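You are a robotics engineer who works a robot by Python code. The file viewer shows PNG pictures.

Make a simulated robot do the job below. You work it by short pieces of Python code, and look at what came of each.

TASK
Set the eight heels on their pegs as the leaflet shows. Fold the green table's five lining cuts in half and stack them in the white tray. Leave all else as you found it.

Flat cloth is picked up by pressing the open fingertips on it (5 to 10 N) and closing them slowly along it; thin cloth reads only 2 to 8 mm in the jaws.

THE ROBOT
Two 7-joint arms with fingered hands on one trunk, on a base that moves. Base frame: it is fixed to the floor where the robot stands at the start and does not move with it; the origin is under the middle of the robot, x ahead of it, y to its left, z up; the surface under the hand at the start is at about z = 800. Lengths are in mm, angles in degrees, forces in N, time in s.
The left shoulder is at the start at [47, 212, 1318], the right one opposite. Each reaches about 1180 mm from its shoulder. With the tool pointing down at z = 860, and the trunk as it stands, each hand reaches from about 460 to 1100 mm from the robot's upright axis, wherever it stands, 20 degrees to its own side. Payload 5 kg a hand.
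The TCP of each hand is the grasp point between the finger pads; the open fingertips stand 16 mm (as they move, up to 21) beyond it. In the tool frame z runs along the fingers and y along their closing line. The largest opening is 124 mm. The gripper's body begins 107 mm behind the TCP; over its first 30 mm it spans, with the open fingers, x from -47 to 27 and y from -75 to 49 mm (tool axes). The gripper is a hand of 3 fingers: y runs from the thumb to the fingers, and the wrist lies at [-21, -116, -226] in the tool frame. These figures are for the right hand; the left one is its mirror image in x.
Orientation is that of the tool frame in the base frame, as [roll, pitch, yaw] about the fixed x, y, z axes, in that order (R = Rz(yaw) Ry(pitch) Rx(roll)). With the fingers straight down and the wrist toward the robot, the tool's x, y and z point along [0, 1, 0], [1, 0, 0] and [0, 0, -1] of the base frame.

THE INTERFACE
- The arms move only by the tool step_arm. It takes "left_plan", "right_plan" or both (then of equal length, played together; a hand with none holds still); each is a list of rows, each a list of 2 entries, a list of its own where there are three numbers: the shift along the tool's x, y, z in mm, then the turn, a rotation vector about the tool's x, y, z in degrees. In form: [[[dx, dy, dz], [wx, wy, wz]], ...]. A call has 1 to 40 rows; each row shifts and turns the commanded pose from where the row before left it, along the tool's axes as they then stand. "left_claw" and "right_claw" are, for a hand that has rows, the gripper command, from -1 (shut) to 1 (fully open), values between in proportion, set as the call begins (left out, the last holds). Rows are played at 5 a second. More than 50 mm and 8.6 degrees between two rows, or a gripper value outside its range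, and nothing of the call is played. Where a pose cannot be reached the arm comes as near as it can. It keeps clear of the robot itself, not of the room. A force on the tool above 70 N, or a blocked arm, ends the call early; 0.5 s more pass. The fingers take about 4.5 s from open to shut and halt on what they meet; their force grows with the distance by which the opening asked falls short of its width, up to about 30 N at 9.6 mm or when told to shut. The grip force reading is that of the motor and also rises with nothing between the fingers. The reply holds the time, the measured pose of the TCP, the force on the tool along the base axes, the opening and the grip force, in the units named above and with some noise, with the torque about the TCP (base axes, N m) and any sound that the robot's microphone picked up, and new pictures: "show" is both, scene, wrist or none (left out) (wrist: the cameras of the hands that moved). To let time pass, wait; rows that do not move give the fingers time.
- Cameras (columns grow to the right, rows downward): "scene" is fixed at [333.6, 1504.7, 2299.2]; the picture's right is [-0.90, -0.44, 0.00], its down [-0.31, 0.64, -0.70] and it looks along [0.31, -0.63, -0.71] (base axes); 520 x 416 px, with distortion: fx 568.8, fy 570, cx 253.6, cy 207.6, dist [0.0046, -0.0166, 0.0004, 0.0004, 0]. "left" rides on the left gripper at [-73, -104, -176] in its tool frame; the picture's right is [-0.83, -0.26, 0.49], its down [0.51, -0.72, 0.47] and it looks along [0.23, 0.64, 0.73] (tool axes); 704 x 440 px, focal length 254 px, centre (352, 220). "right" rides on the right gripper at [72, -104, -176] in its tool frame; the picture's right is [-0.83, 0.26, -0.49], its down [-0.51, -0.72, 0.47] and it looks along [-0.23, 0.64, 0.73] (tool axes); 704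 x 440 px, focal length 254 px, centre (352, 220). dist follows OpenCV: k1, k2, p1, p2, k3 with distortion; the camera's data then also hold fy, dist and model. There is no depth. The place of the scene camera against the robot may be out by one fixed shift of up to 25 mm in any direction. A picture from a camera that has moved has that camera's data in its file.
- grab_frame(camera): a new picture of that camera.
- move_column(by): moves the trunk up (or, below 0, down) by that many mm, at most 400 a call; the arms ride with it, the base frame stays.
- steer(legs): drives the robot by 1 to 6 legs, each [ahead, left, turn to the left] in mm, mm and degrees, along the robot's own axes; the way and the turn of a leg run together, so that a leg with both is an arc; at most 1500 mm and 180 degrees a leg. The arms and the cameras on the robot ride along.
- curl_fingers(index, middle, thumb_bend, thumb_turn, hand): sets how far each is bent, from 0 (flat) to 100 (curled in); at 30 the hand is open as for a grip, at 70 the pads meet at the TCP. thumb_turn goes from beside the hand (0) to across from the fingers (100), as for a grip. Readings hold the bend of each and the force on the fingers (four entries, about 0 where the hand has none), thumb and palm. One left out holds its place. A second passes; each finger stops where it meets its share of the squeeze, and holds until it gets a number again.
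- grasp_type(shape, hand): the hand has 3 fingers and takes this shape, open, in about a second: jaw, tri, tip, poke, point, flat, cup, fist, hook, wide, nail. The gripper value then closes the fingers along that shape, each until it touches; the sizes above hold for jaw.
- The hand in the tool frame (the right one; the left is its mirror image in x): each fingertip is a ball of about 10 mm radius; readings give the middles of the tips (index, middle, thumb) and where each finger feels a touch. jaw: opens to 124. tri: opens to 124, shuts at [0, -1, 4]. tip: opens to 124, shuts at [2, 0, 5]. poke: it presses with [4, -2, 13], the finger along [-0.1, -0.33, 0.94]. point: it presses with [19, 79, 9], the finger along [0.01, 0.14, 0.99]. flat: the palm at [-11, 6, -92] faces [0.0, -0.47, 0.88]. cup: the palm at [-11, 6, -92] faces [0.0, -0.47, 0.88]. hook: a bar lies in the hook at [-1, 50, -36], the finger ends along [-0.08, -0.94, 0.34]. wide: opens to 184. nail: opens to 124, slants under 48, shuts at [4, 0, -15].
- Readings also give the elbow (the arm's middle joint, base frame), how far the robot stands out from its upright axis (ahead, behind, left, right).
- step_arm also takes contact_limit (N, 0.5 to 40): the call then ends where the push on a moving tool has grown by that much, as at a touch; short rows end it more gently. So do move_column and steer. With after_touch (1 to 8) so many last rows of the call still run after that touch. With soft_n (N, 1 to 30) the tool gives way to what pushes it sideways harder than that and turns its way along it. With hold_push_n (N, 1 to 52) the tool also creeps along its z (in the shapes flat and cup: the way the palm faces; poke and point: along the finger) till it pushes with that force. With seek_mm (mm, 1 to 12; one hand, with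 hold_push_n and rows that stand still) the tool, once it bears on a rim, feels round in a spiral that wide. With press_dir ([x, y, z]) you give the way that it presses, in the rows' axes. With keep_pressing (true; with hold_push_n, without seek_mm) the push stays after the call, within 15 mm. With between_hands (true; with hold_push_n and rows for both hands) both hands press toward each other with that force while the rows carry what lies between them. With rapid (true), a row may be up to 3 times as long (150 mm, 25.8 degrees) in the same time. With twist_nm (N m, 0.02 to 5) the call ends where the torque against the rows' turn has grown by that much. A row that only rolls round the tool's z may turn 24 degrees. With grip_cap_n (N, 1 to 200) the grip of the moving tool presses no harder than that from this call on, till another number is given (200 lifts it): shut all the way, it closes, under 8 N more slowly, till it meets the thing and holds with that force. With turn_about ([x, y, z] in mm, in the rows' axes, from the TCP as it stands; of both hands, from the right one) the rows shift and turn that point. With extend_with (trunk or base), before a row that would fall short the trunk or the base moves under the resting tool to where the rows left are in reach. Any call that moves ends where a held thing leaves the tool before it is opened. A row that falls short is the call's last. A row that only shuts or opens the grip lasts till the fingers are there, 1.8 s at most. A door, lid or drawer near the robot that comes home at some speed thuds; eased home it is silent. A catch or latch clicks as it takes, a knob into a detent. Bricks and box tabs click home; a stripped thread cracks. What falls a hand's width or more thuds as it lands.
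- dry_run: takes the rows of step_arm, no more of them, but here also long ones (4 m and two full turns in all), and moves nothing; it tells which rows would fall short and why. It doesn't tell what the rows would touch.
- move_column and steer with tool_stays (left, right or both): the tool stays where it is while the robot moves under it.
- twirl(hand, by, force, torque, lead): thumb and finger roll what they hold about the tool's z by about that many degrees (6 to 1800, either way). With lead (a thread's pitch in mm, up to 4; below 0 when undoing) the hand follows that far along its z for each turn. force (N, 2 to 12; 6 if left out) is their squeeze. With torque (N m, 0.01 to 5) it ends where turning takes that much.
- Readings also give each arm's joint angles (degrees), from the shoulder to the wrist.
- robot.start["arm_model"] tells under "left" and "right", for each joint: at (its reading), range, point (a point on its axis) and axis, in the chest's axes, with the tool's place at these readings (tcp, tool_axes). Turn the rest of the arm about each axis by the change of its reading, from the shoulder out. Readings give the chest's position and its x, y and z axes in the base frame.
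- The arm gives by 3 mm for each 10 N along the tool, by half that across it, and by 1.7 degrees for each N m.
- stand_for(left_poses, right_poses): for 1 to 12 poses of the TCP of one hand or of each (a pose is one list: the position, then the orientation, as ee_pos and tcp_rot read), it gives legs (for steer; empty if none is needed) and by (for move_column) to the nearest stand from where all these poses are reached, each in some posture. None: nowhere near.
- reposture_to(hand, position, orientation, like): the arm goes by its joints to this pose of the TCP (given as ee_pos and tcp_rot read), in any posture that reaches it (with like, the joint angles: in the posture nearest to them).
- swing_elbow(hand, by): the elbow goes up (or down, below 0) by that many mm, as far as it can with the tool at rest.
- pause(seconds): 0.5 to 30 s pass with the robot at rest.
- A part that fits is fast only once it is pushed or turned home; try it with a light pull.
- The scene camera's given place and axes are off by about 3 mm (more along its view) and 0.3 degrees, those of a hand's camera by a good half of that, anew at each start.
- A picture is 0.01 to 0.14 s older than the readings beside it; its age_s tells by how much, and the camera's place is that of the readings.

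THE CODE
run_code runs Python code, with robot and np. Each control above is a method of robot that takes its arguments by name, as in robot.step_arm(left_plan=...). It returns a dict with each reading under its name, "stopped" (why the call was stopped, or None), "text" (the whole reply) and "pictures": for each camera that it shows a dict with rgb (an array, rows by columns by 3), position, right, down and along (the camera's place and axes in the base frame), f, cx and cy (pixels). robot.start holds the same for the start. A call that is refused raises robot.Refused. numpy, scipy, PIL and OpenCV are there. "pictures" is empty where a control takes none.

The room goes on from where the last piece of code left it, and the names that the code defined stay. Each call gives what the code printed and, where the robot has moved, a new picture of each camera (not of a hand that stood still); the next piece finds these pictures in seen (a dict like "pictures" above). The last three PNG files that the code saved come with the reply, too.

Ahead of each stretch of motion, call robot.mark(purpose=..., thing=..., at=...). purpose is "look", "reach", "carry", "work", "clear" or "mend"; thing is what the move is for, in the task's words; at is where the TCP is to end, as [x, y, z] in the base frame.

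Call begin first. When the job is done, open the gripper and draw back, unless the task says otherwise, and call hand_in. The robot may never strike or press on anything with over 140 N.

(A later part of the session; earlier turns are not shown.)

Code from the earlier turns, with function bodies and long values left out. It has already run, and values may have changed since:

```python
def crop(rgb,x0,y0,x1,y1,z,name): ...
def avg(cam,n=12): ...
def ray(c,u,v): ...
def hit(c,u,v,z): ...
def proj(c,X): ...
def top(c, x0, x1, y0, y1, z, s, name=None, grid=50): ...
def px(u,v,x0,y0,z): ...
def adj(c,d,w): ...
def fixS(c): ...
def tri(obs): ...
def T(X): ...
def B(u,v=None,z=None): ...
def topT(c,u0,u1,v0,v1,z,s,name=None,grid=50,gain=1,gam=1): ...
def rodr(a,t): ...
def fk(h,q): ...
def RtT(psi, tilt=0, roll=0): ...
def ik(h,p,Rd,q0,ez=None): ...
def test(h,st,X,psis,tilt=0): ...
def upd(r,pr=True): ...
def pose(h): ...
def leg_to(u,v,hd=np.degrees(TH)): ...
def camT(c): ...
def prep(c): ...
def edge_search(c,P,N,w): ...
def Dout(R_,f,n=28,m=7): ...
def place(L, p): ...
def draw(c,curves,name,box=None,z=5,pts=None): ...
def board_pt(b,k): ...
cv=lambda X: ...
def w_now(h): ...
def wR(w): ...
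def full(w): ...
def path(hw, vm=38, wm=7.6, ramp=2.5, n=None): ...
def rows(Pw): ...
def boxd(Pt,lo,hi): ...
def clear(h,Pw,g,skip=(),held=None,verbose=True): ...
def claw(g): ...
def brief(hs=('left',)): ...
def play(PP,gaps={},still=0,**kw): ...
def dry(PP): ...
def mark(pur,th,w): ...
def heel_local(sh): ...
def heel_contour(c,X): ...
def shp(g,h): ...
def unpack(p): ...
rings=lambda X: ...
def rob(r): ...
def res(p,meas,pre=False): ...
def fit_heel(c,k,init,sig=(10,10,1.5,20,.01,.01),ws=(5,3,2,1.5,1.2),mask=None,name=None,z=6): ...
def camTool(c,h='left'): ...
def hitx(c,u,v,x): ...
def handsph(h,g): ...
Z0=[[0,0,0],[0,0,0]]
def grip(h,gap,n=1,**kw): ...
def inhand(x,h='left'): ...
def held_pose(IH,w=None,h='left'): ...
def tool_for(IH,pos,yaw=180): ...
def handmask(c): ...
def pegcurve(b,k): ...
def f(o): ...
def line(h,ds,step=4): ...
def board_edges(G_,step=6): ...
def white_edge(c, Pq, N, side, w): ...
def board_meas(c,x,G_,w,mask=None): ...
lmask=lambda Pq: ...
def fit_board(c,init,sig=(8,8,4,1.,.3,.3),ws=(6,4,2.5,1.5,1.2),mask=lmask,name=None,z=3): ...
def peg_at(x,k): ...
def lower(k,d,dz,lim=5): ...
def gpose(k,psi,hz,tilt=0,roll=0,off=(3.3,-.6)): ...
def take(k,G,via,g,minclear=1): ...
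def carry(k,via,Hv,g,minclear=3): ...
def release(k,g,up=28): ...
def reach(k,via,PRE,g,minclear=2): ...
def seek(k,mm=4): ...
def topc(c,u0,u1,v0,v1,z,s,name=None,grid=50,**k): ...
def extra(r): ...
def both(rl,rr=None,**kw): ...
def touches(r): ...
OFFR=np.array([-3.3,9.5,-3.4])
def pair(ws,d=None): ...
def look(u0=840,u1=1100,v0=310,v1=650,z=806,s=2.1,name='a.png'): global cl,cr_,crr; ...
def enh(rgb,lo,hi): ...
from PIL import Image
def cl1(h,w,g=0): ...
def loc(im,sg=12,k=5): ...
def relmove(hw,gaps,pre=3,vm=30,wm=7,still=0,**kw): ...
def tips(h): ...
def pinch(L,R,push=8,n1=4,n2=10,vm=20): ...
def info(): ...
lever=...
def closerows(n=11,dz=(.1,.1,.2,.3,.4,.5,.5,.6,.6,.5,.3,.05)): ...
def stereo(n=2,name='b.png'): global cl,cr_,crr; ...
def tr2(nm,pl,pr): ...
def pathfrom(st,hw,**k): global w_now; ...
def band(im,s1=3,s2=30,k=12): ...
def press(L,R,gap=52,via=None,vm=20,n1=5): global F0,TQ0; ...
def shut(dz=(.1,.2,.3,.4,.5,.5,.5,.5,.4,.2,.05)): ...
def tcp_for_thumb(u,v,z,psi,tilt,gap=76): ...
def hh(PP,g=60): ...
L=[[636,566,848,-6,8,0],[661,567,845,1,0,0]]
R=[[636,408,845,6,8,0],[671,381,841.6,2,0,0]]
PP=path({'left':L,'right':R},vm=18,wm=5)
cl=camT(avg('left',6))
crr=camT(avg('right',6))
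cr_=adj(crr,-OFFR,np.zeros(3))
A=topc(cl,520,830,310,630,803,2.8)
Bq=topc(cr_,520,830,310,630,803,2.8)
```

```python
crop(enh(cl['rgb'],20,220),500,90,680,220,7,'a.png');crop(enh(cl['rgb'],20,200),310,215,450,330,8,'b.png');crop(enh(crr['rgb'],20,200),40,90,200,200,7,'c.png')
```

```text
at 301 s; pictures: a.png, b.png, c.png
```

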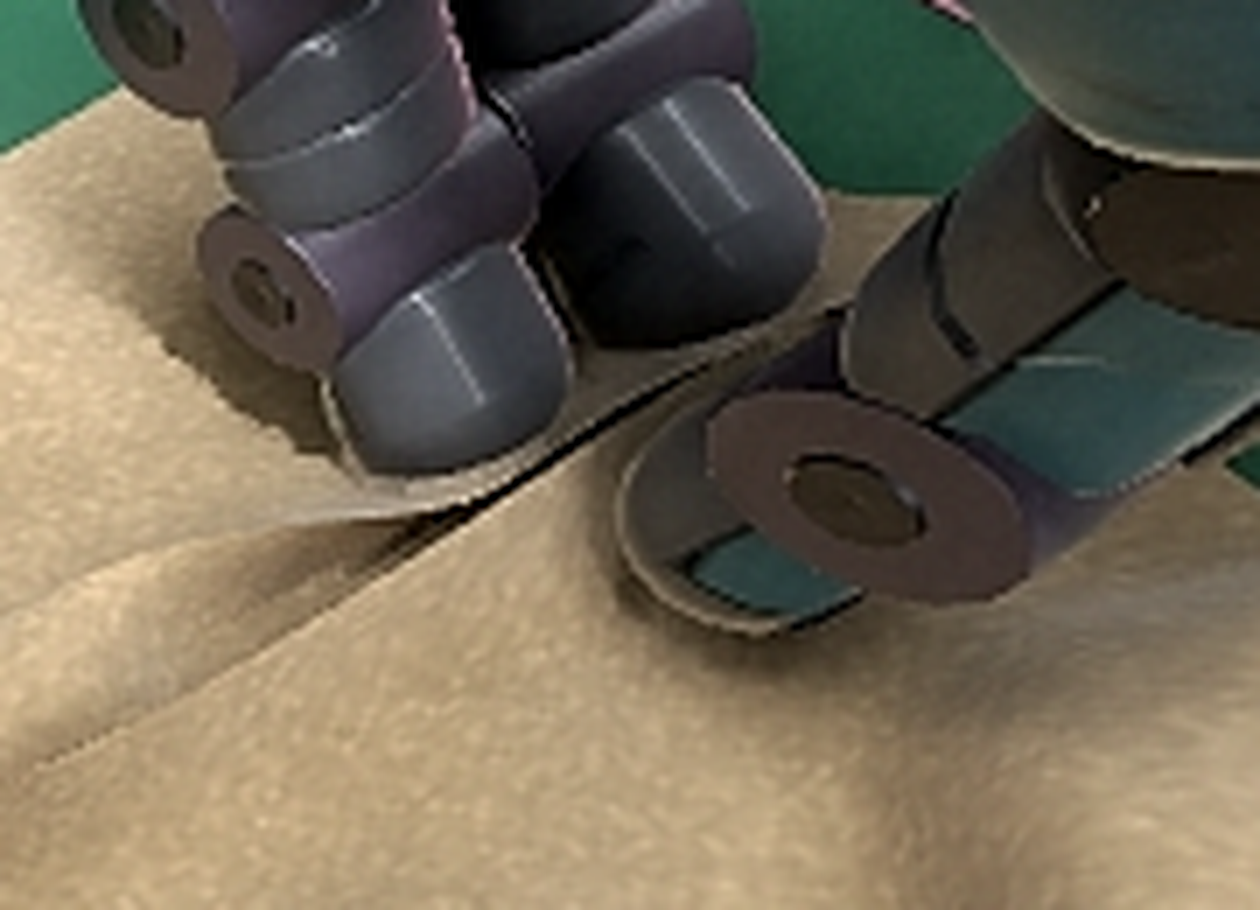

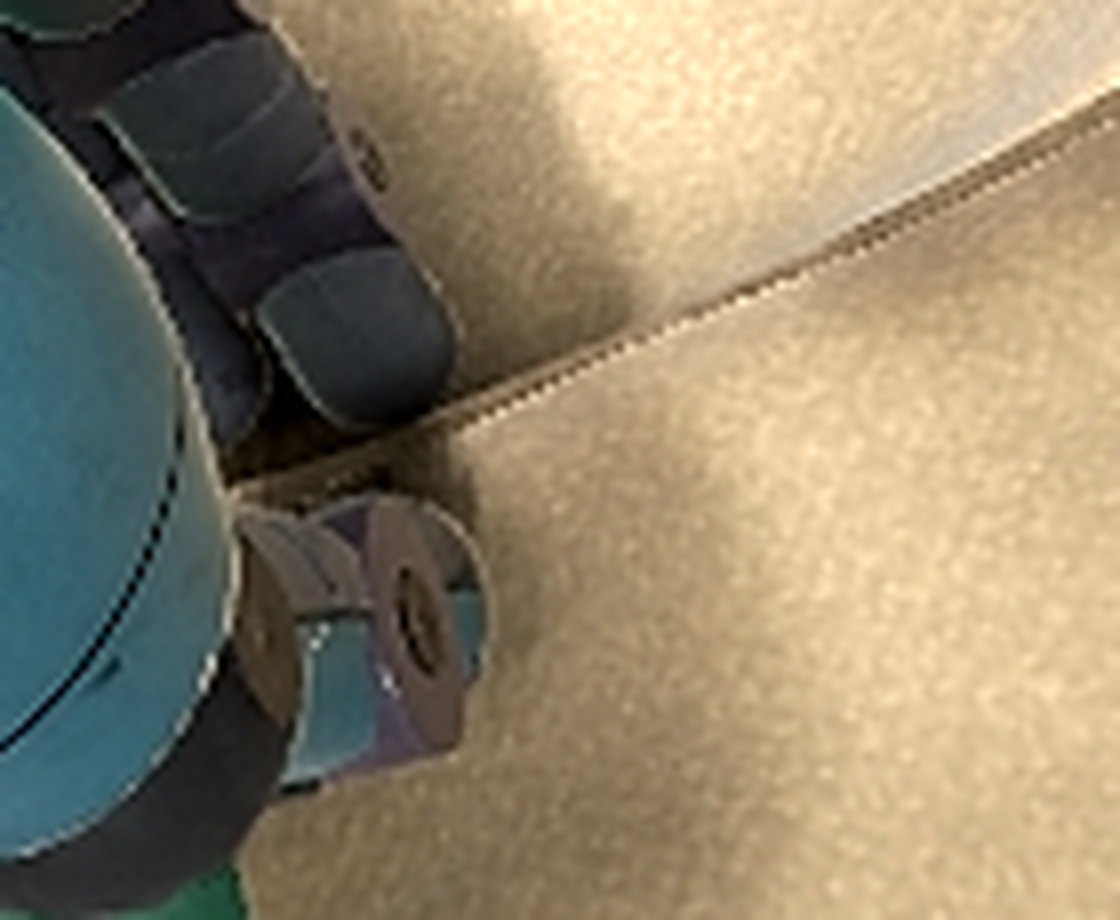

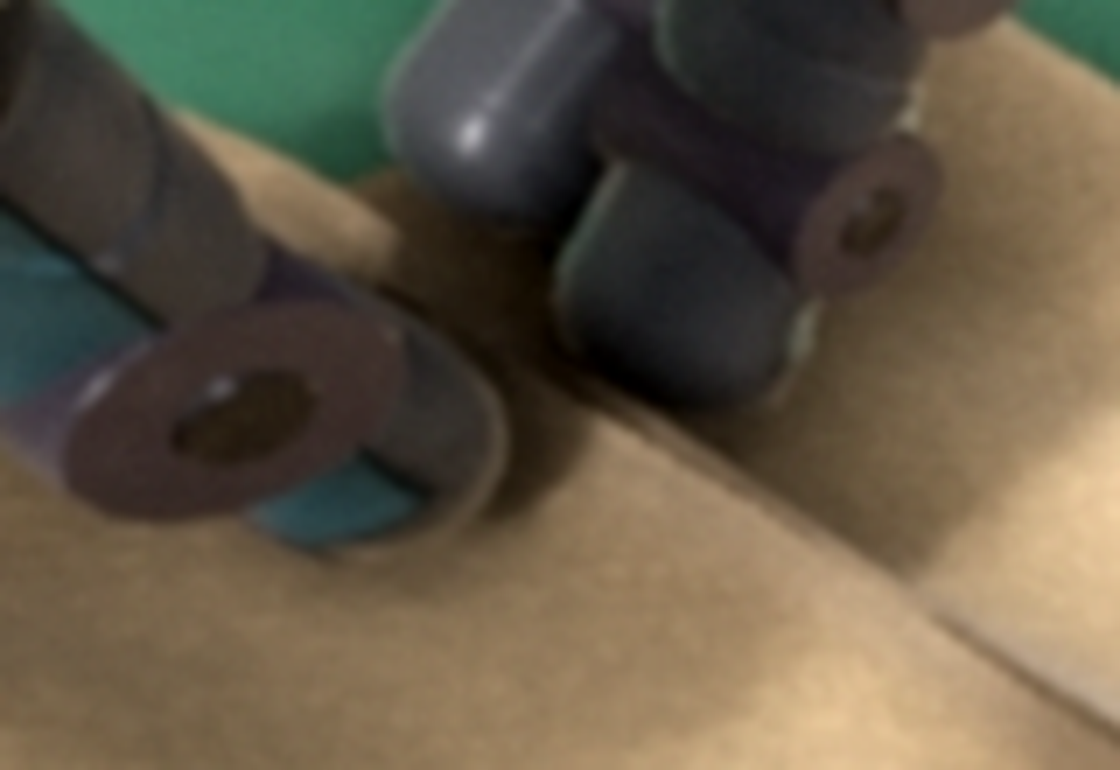

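```python
both([Z0]*2,left_claw=-1,right_claw=-1,hold_push_n=8,grip_cap_n=22);info()
both([[[0,0,-1.5],[0,0,0]]]*3+[Z0]*3);info()
stereo(2)
crop(enh(cl['rgb'],20,220),500,90,680,220,7,'a.png');crop(enh(crr['rgb'],20,200),40,90,200,200,7,'c.png')
```

```text
t 302.2 left [661.3 564.5 814.6   2.9   0.2  -0.3] F [2.5 2.3 6.7] gap 9.0 grip 22.2 ff [0.1, 0.0, 0.1, 0.0, 0.0, 0.0] q [ 27.  25. -36. 125.   0. -89.  45.] el [254. 879. 885.]
t 302.2 right [670.3 379.  811.6   3.1  -0.1   0. ] F [0.9 0.5 7.8] gap 2.3 grip 22.4 ff [0.0, 0.1, 0.1, 0.0, 0.0, 0.1] q [ 33.  35. -41. 125.  10. -83.  48.] el [286.  16. 934.]
left tips [[-9.0, 8.6, 2.9], [15.0, 9.0, 2.4], [-1.6, -10.6, 0.6]] torque [-0.34 -0.03 -0.11]
right tips [[7.7, 4.4, 4.1], [-14.7, 2.8, 4.4], [0.5, -15.4, 2.2]] torque [ 0.14 -0.06  0.04]
t 304.0 left [660.5 563.5 816.1   2.8  -0.1  -0.3] F [ 2.1 -2.7  0.1] gap 2.3 grip 22.0 ff [0.0, 0.0, 0.0, 0.0, 0.1, 0.0] q [ 28.  25. -36. 125.   0. -89.  45.] el [256. 877. 885.]
t 304.0 right [669.5 381.1 813.1   3.1  -0.4  -0. ] F [-0.7  3.4  1.6] gap 0.0 grip 22.4 ff [0.0, 0.0, 0.1, 0.0, 0.1, 0.0] q [ 33.  35. -41. 125.  10. -83.  48.] el [287.  18. 933.]
left tips [[-7.4, 7.7, 5.4], [15.6, 4.8, 2.2], [1.0, -10.6, 1.6]] torque [-0.3   0.07 -0.12]
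right tips [[5.5, -0.1, 4.6], [-14.0, 0.9, 5.0], [-2.2, -14.0, 3.3]] torque [ 0.14 -0.06 -0.02]
at 304 s; pictures: scene, right, left, b.png, a.png, c.png
```

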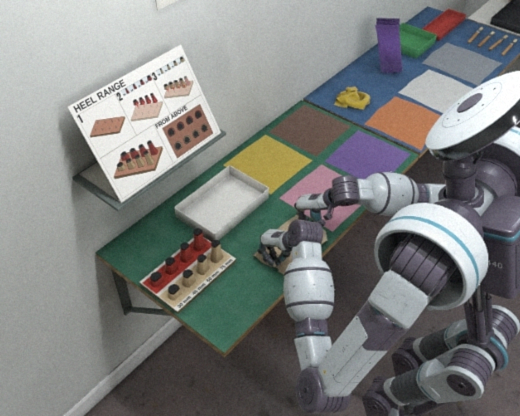

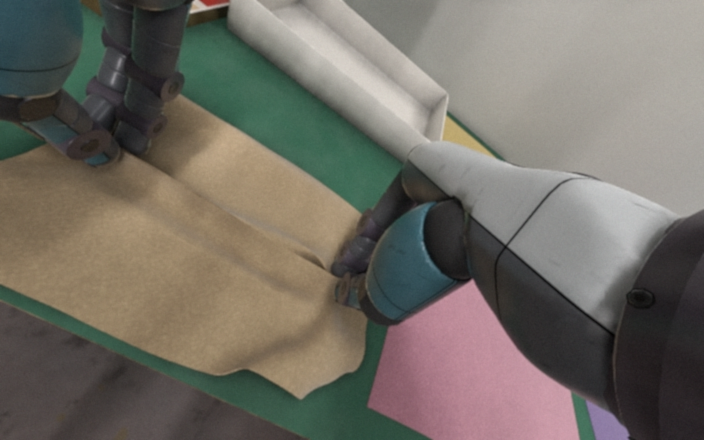

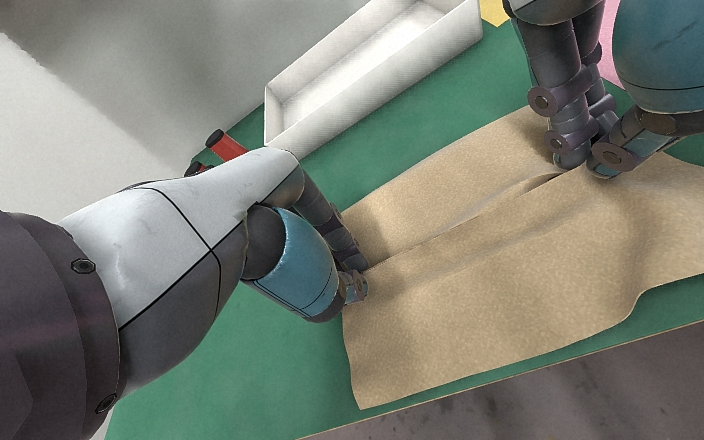

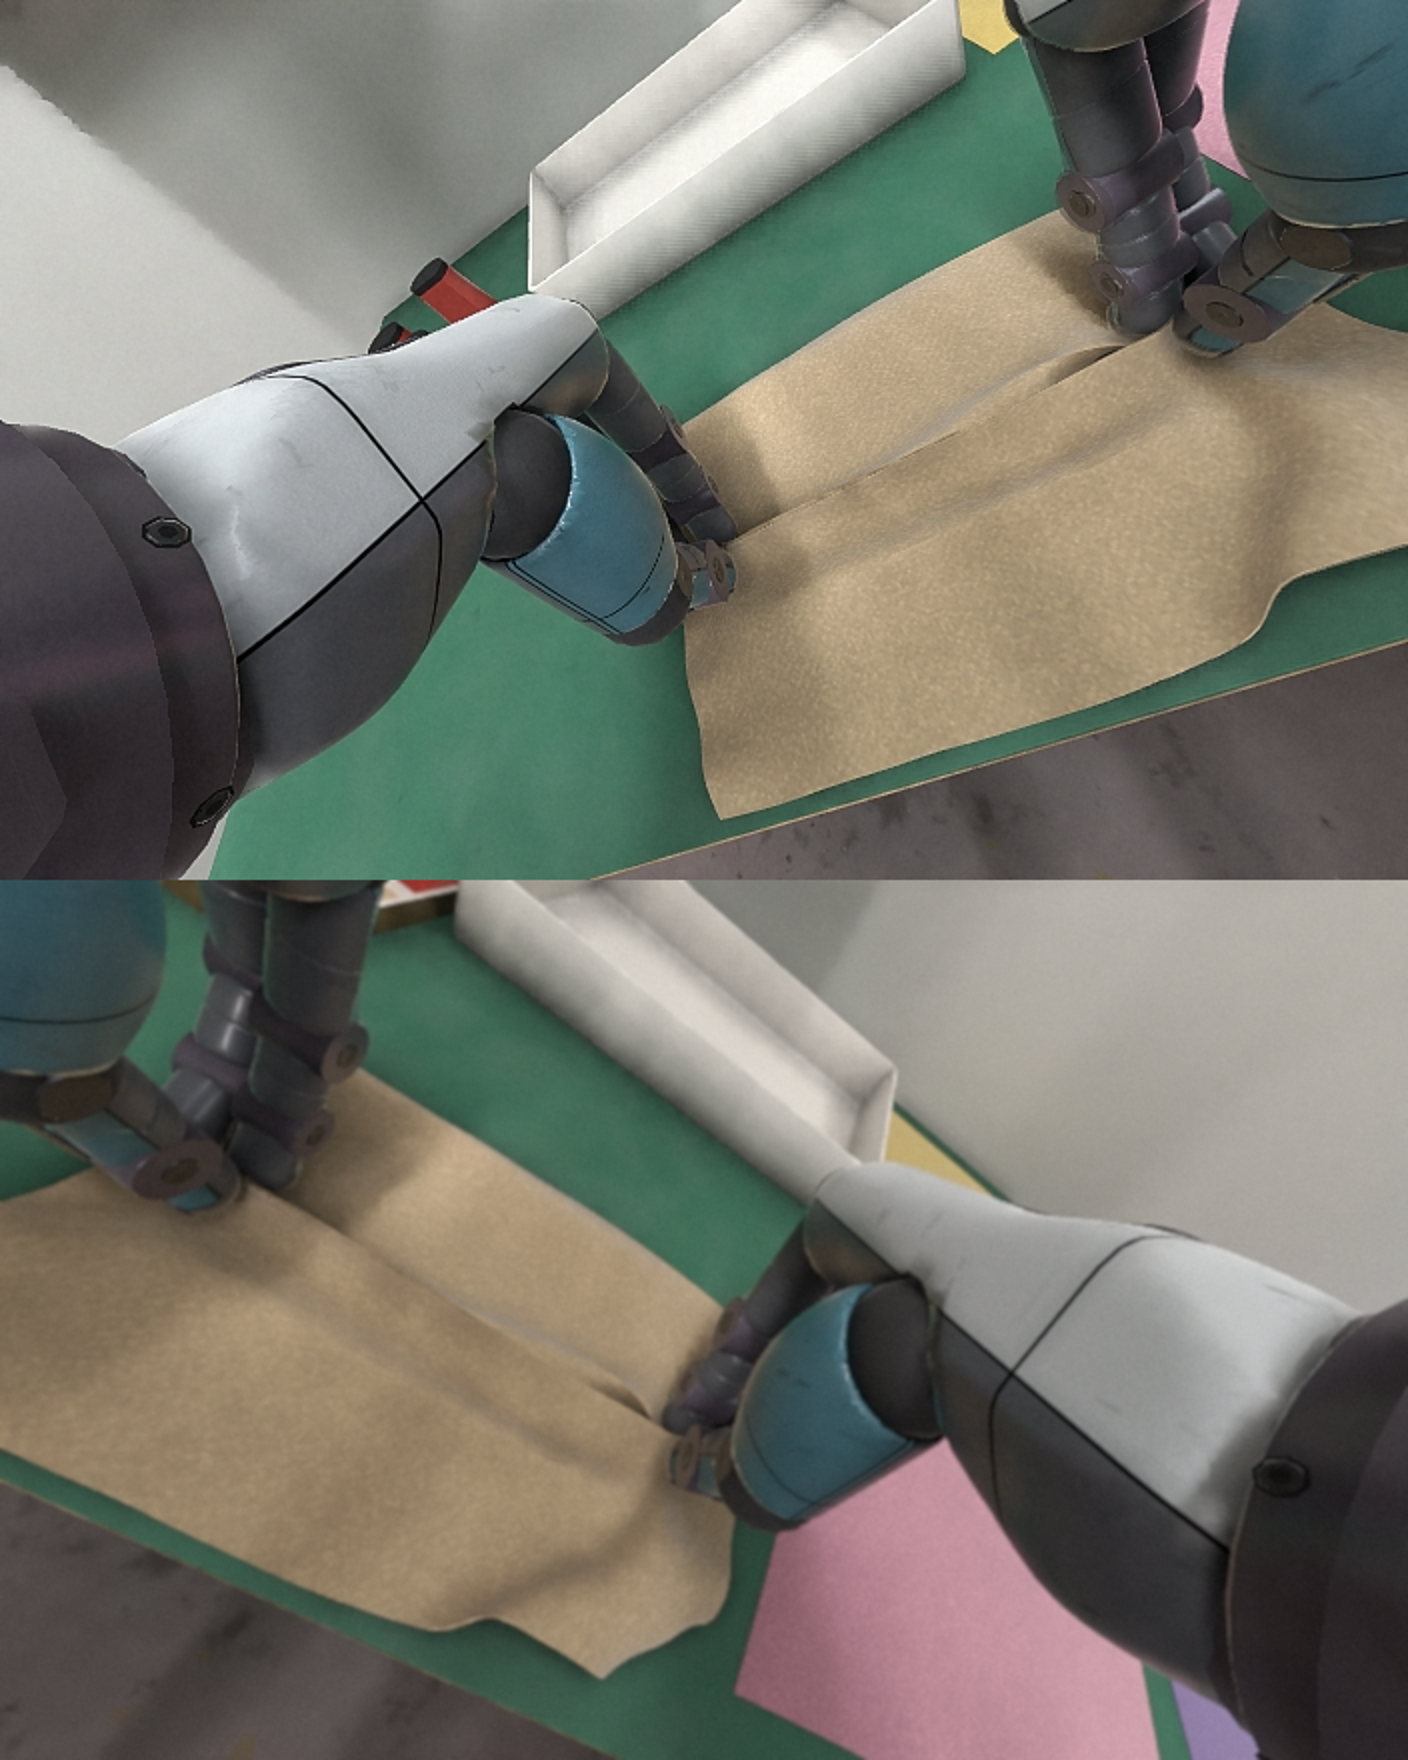

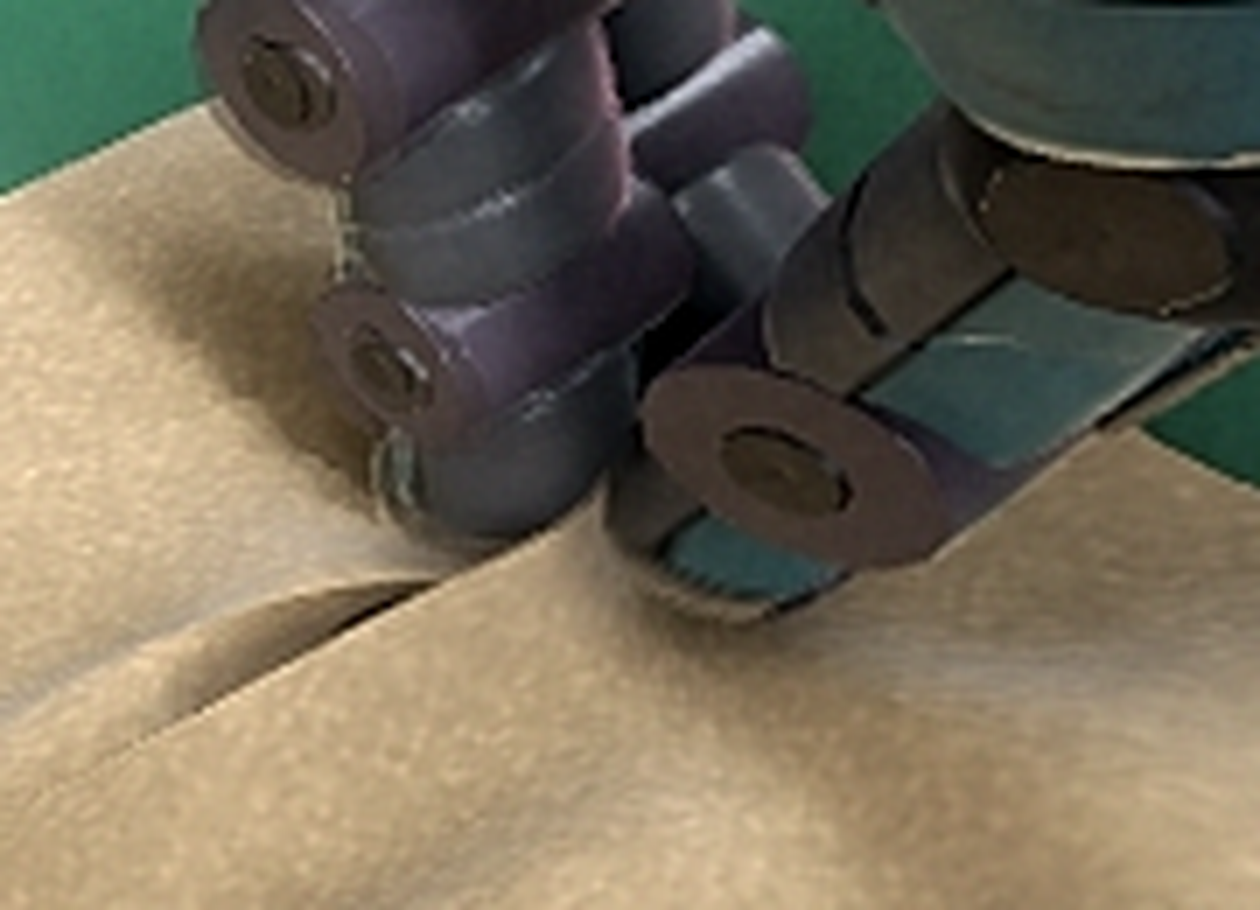

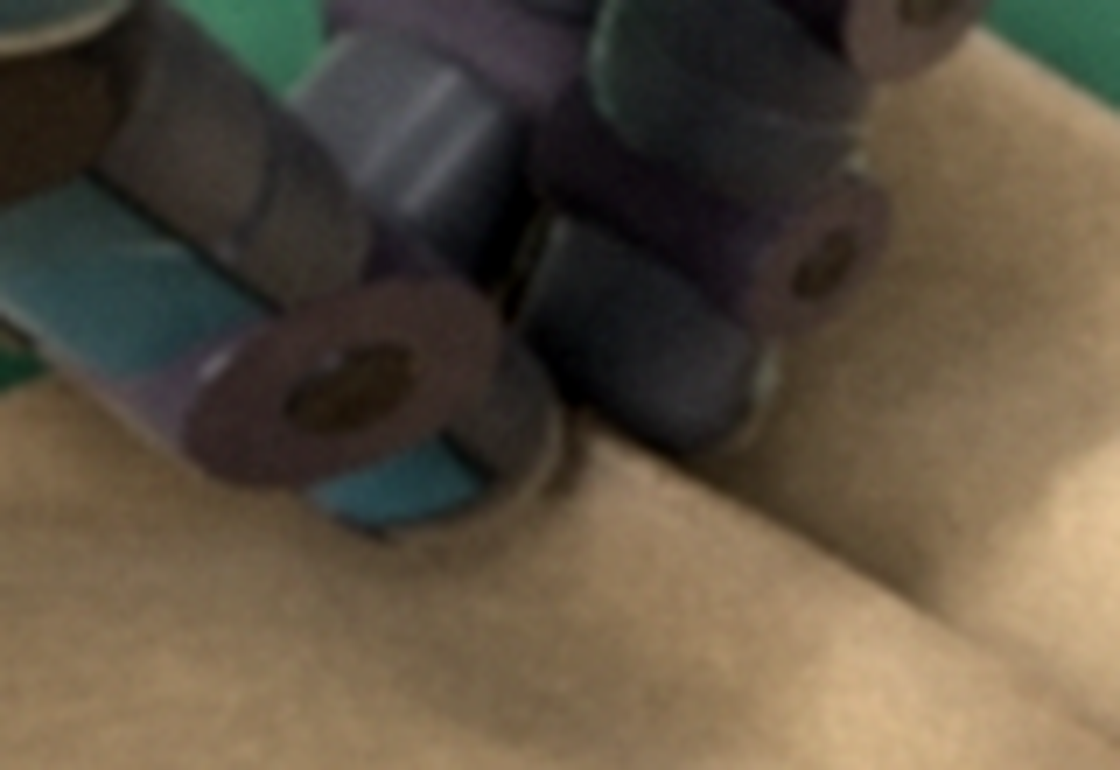

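```python
L=[[661,561,822,3,0,0],[664,561,860,3,0,0],[720,566,945,1,0,0],[790,572,962,0,0,0]]
R=[[669.5,383.5,818.6,3,0,0],[671,383.5,856.6,3,0,0],[722,388,941.6,1,0,0],[787,394,958.6,0,0,0]]
PP=path({'left':L,'right':R},vm=20,ramp=4)
for h in PP: clear(h,PP[h],0)
print(hh(PP,0))
mark('carry','tan lining cut',L[-1])
r=play(PP,still=2)
stereo(1)
cs=avg('scene',2);crop(cs['rgb'],200,150,320,270,8,'c.png')
```

```text
left 16 rows; ik err 0.0; q [  48.   19.  -30.  117.   13. -100.   35.] hand-table 0@0;
right 16 rows; ik err 0.0; q [ 52.  27. -37. 118.  19. -97.  44.] hand-table -3@0;
(np.float64(9.3), 4, (np.int64(36), np.int64(36)), 40)
t 307.9 left [790.  572.7 961.1   0.1  -0.1  -0.1] F [ 1.1  1.  -1.8] gap 2.0 grip 22.4 ff [0.0, 0.0, 0.0, 0.0, 0.0, 0.0] q [  47.   19.  -29.  117.   13. -100.   35.] el [406. 838. 932.]
t 307.9 right [786.9 393.  957.8   0.3   0.2  -0.1] F [ 0.3 -0.2 -0.3] gap 0.0 grip 21.7 ff [0.0, 0.0, 0.1, 0.0, 0.0, 0.0] q [ 52.  27. -37. 118.  19. -97.  43.] el [421.  75. 968.]
["left joints allow a turn about the tool's z of: [230.0, -30.0]", "right joints allow a turn about the tool's z of: [30.0, -230.0]"]
at 310 s; pictures: scene, right, left, b.png, c.png
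```

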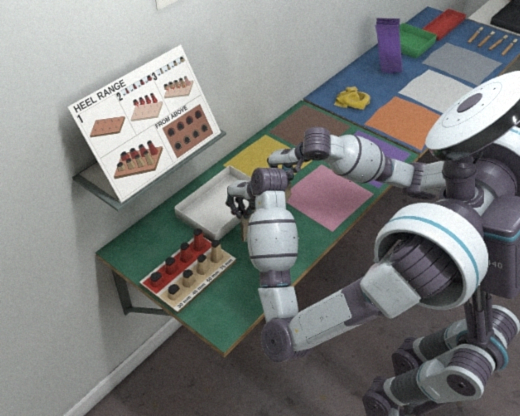

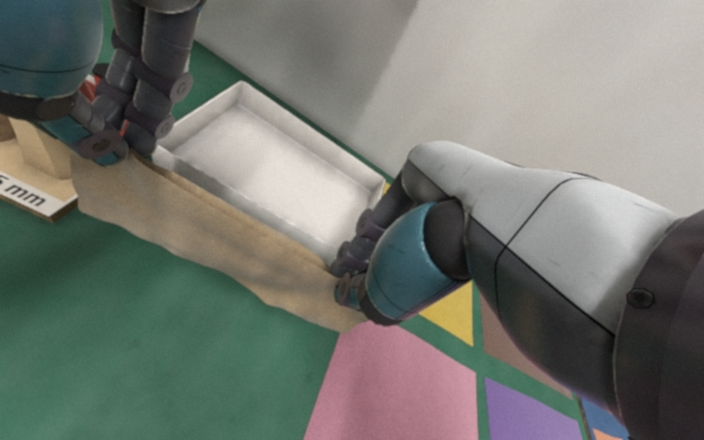

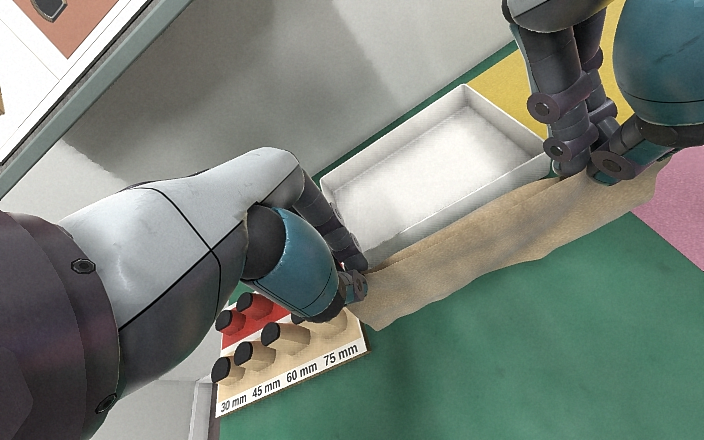

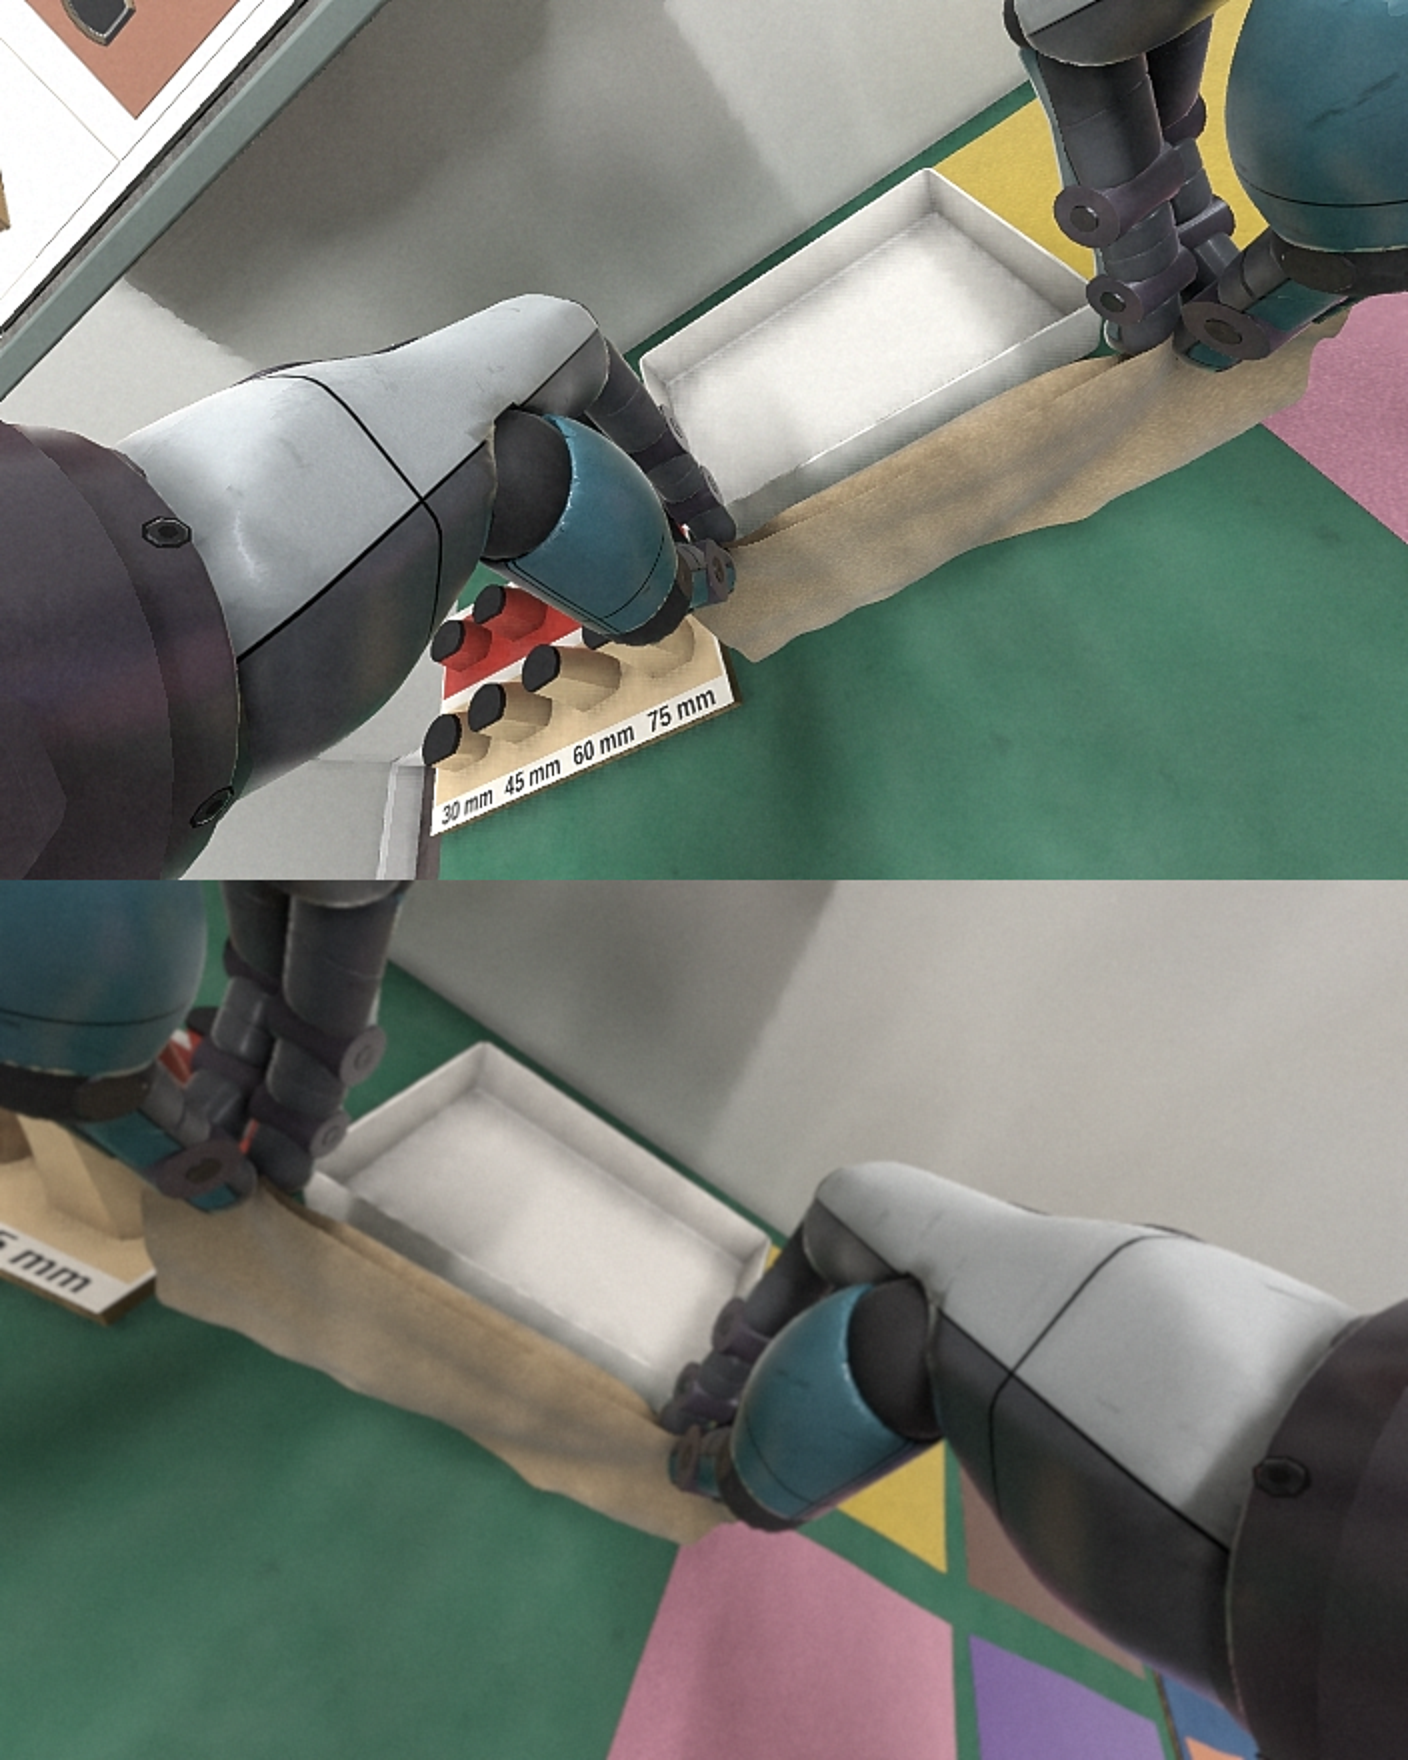

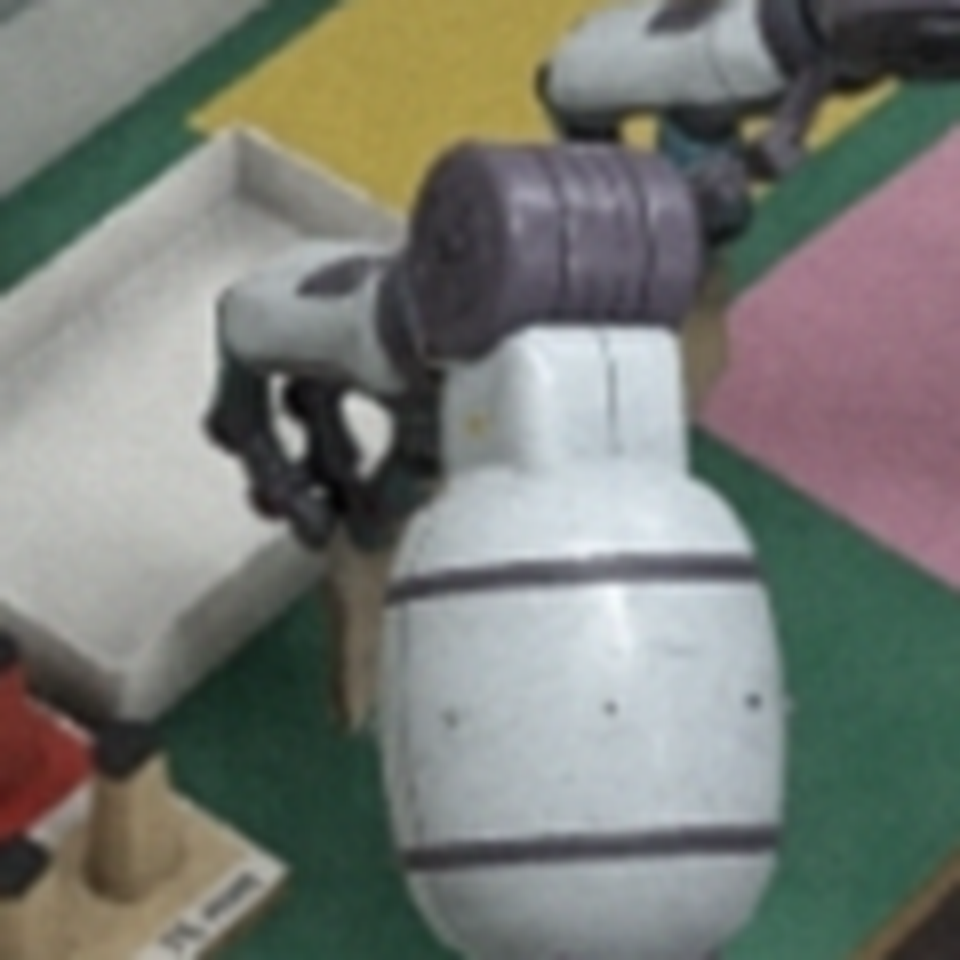

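```python
stereo(3)
p=tr2('near L',(757,661),(158,1298));tr2('near R',(1302,402),(686,1545))
cs=avg('scene',8);crop(enh(cs['rgb'],40,200),232,205,262,250,24,'c.png')
csT=camT(fixS(cs))
for q in (p,p+[25,0,0],p+[25,0,-20]): print(q.round(),(np.ravel(proj(csT,q))[:2]-[232,205]+.5)*24)
```

```text
near L [765.8 597.9 876.8] [0.48, 0.63]
near R [766.5 343.8 883. ] [3.0, 2.29]
[766. 598. 877.] [314.85418174 783.31486099]
[791. 598. 877.] [178.39367266 695.91096032]
[791. 598. 857.] [180.75990715 791.52009986]
at 318 s; pictures: b.png, c.png
```

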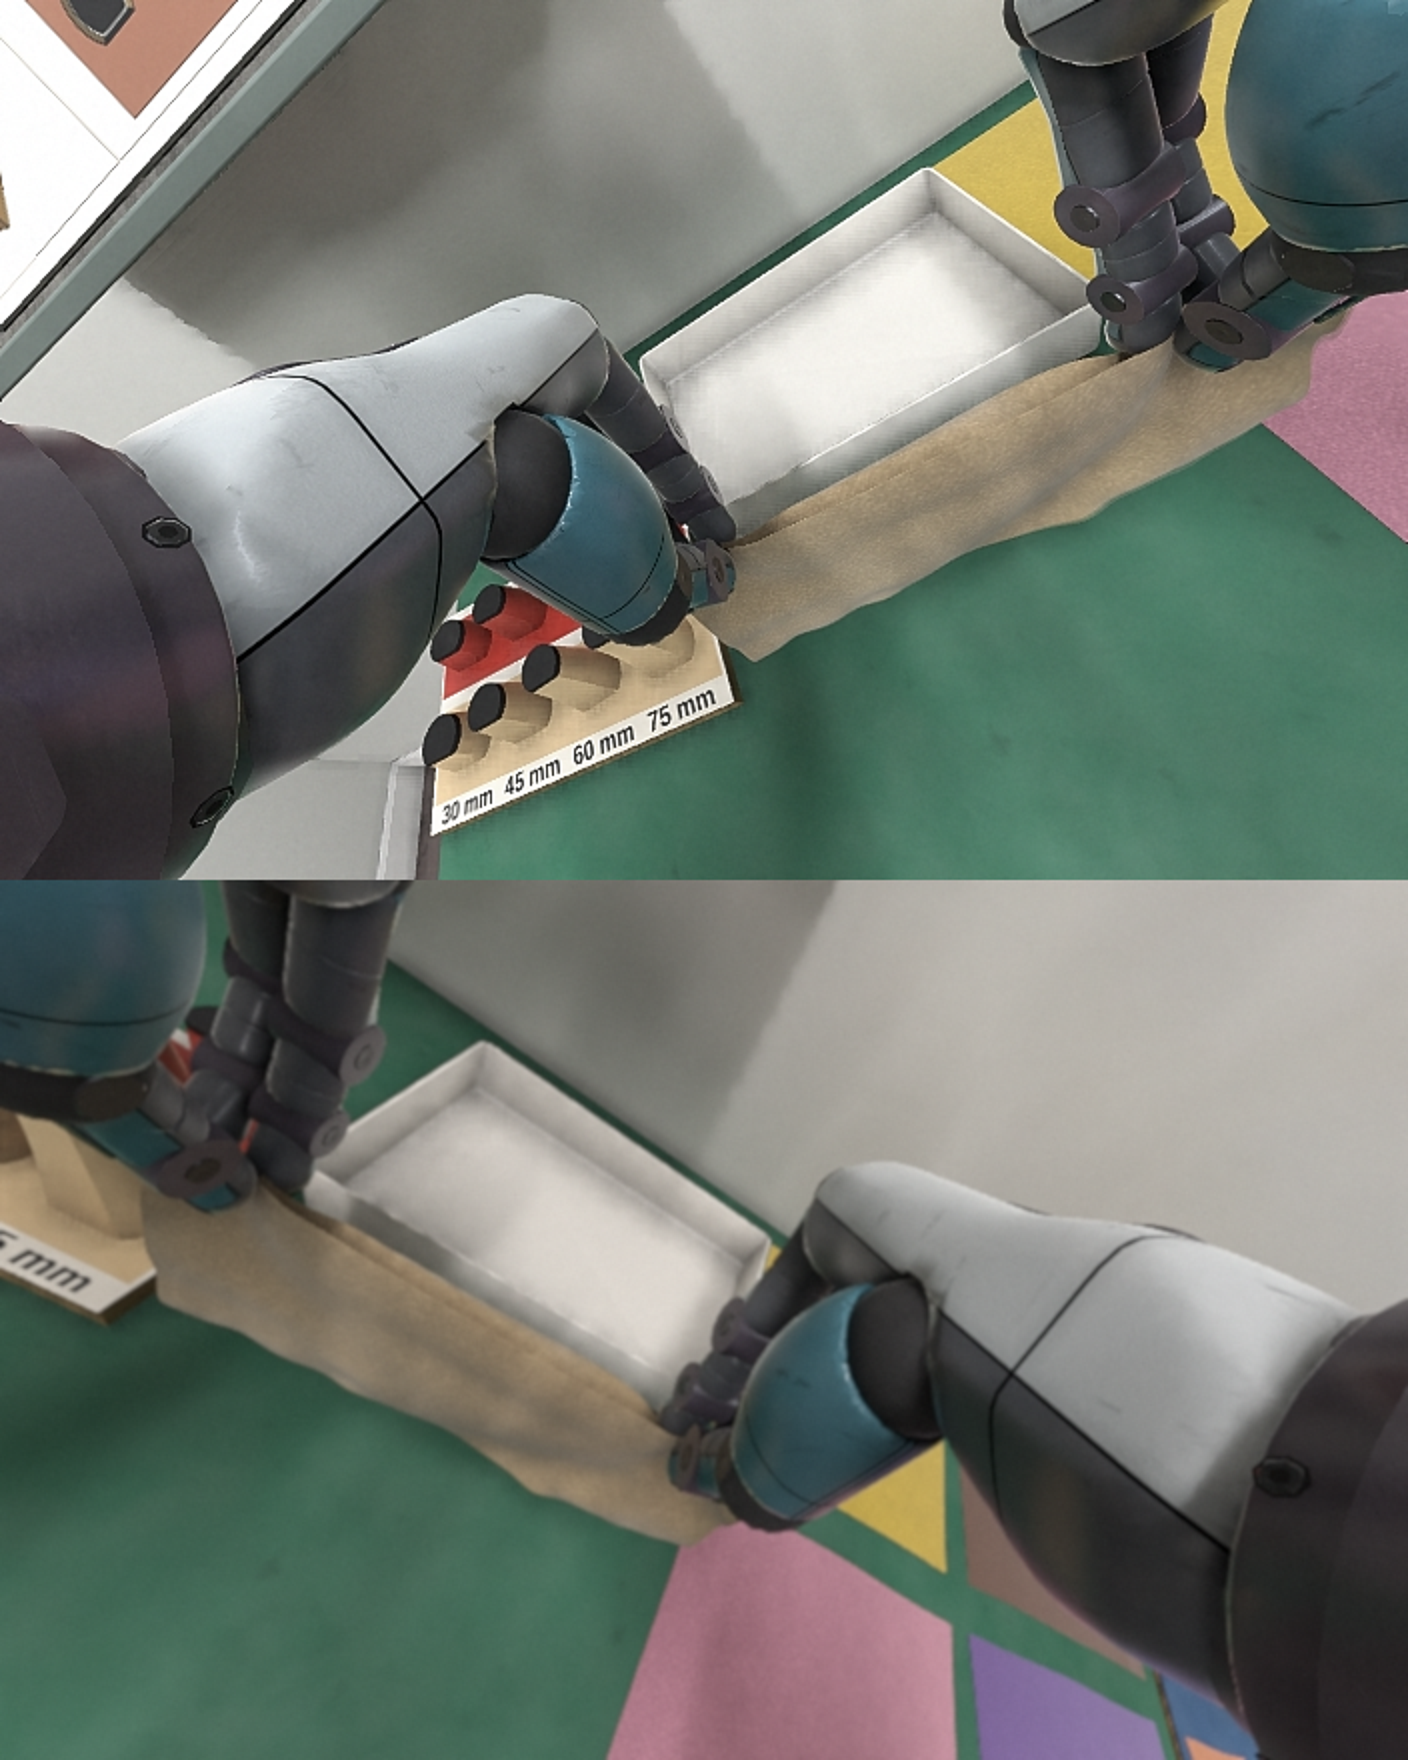

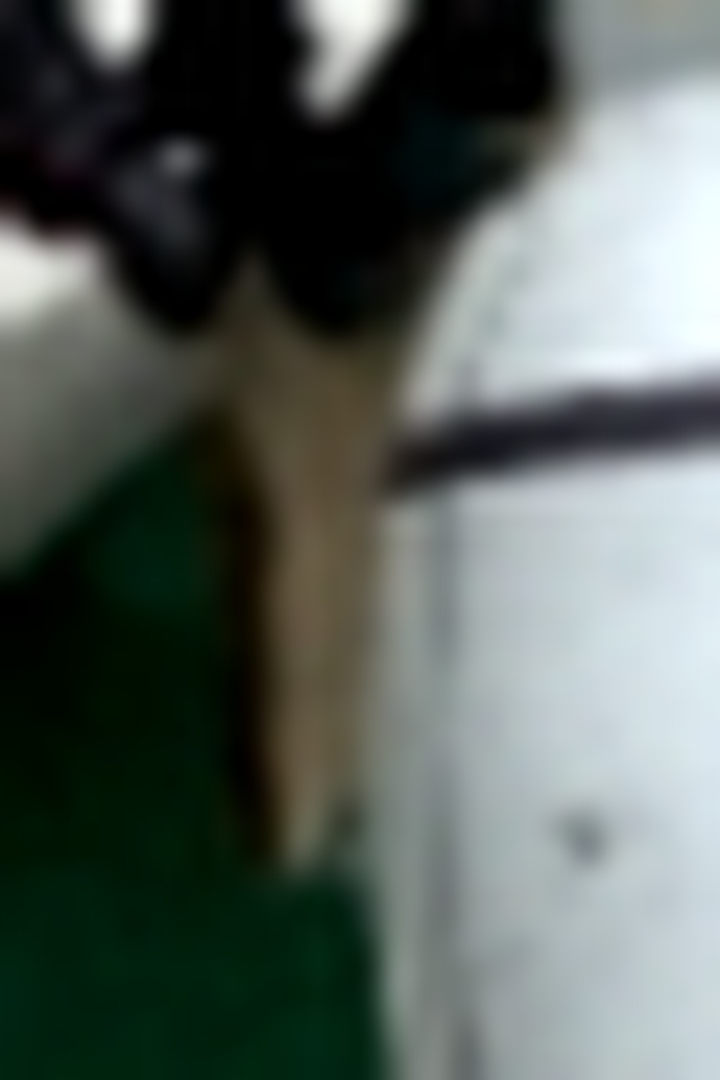

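```python
D_RL=np.array([-3.3,-179.5,-3.4])
L=[[865,578,952,0,0,0],[918,581,925,0,0,0],[935,581,893,0,0,0],[968,581,858,0,0,0],[1000,581,829,0,0,0]]
PP=path(pair(L),vm=22)
for h in PP: clear(h,PP[h],0)
mark('carry','tan lining cut',L[-1])
r=play(PP,still=0)
look()
```

```text
left 15 rows; ik err 0.0; q [ 59.  12. -31.  74.  12. -71.  27.] hand-table 13@15; hand-tray 18@14;
right 15 rows; ik err 0.0; q [ 61.  16. -40.  75.  17. -70.  34.] hand-table 10@15; hand-tray 20@15;
t 321.5 left [999.6 582.4 829.2   0.1  -0.1   0.3] F [ 1.2 -0.4 -1.8] gap 2.0 grip 21.6 ff [0.1, 0.0, 0.0, 0.1, 0.0, 0.1] q [ 58.  12. -31.  74.  12. -71.  27.] el [485. 778. 977.]
t 321.5 right [995.6 400.9 825.4  -0.2  -0.1   0.2] F [-0.1  1.1  1.7] gap 0.0 grip 21.8 ff [0.0, 0.0, 0.0, 0.1, 0.1, 0.1] q [ 61.  16. -40.  75.  17. -70.  34.] el [497. 164. 995.]
["left joints allow a turn about the tool's z of: [100.0, -40.0]", "right joints allow a turn about the tool's z of: [40.0, -100.0]"]
at 323 s; pictures: scene, right, left, a.png
```

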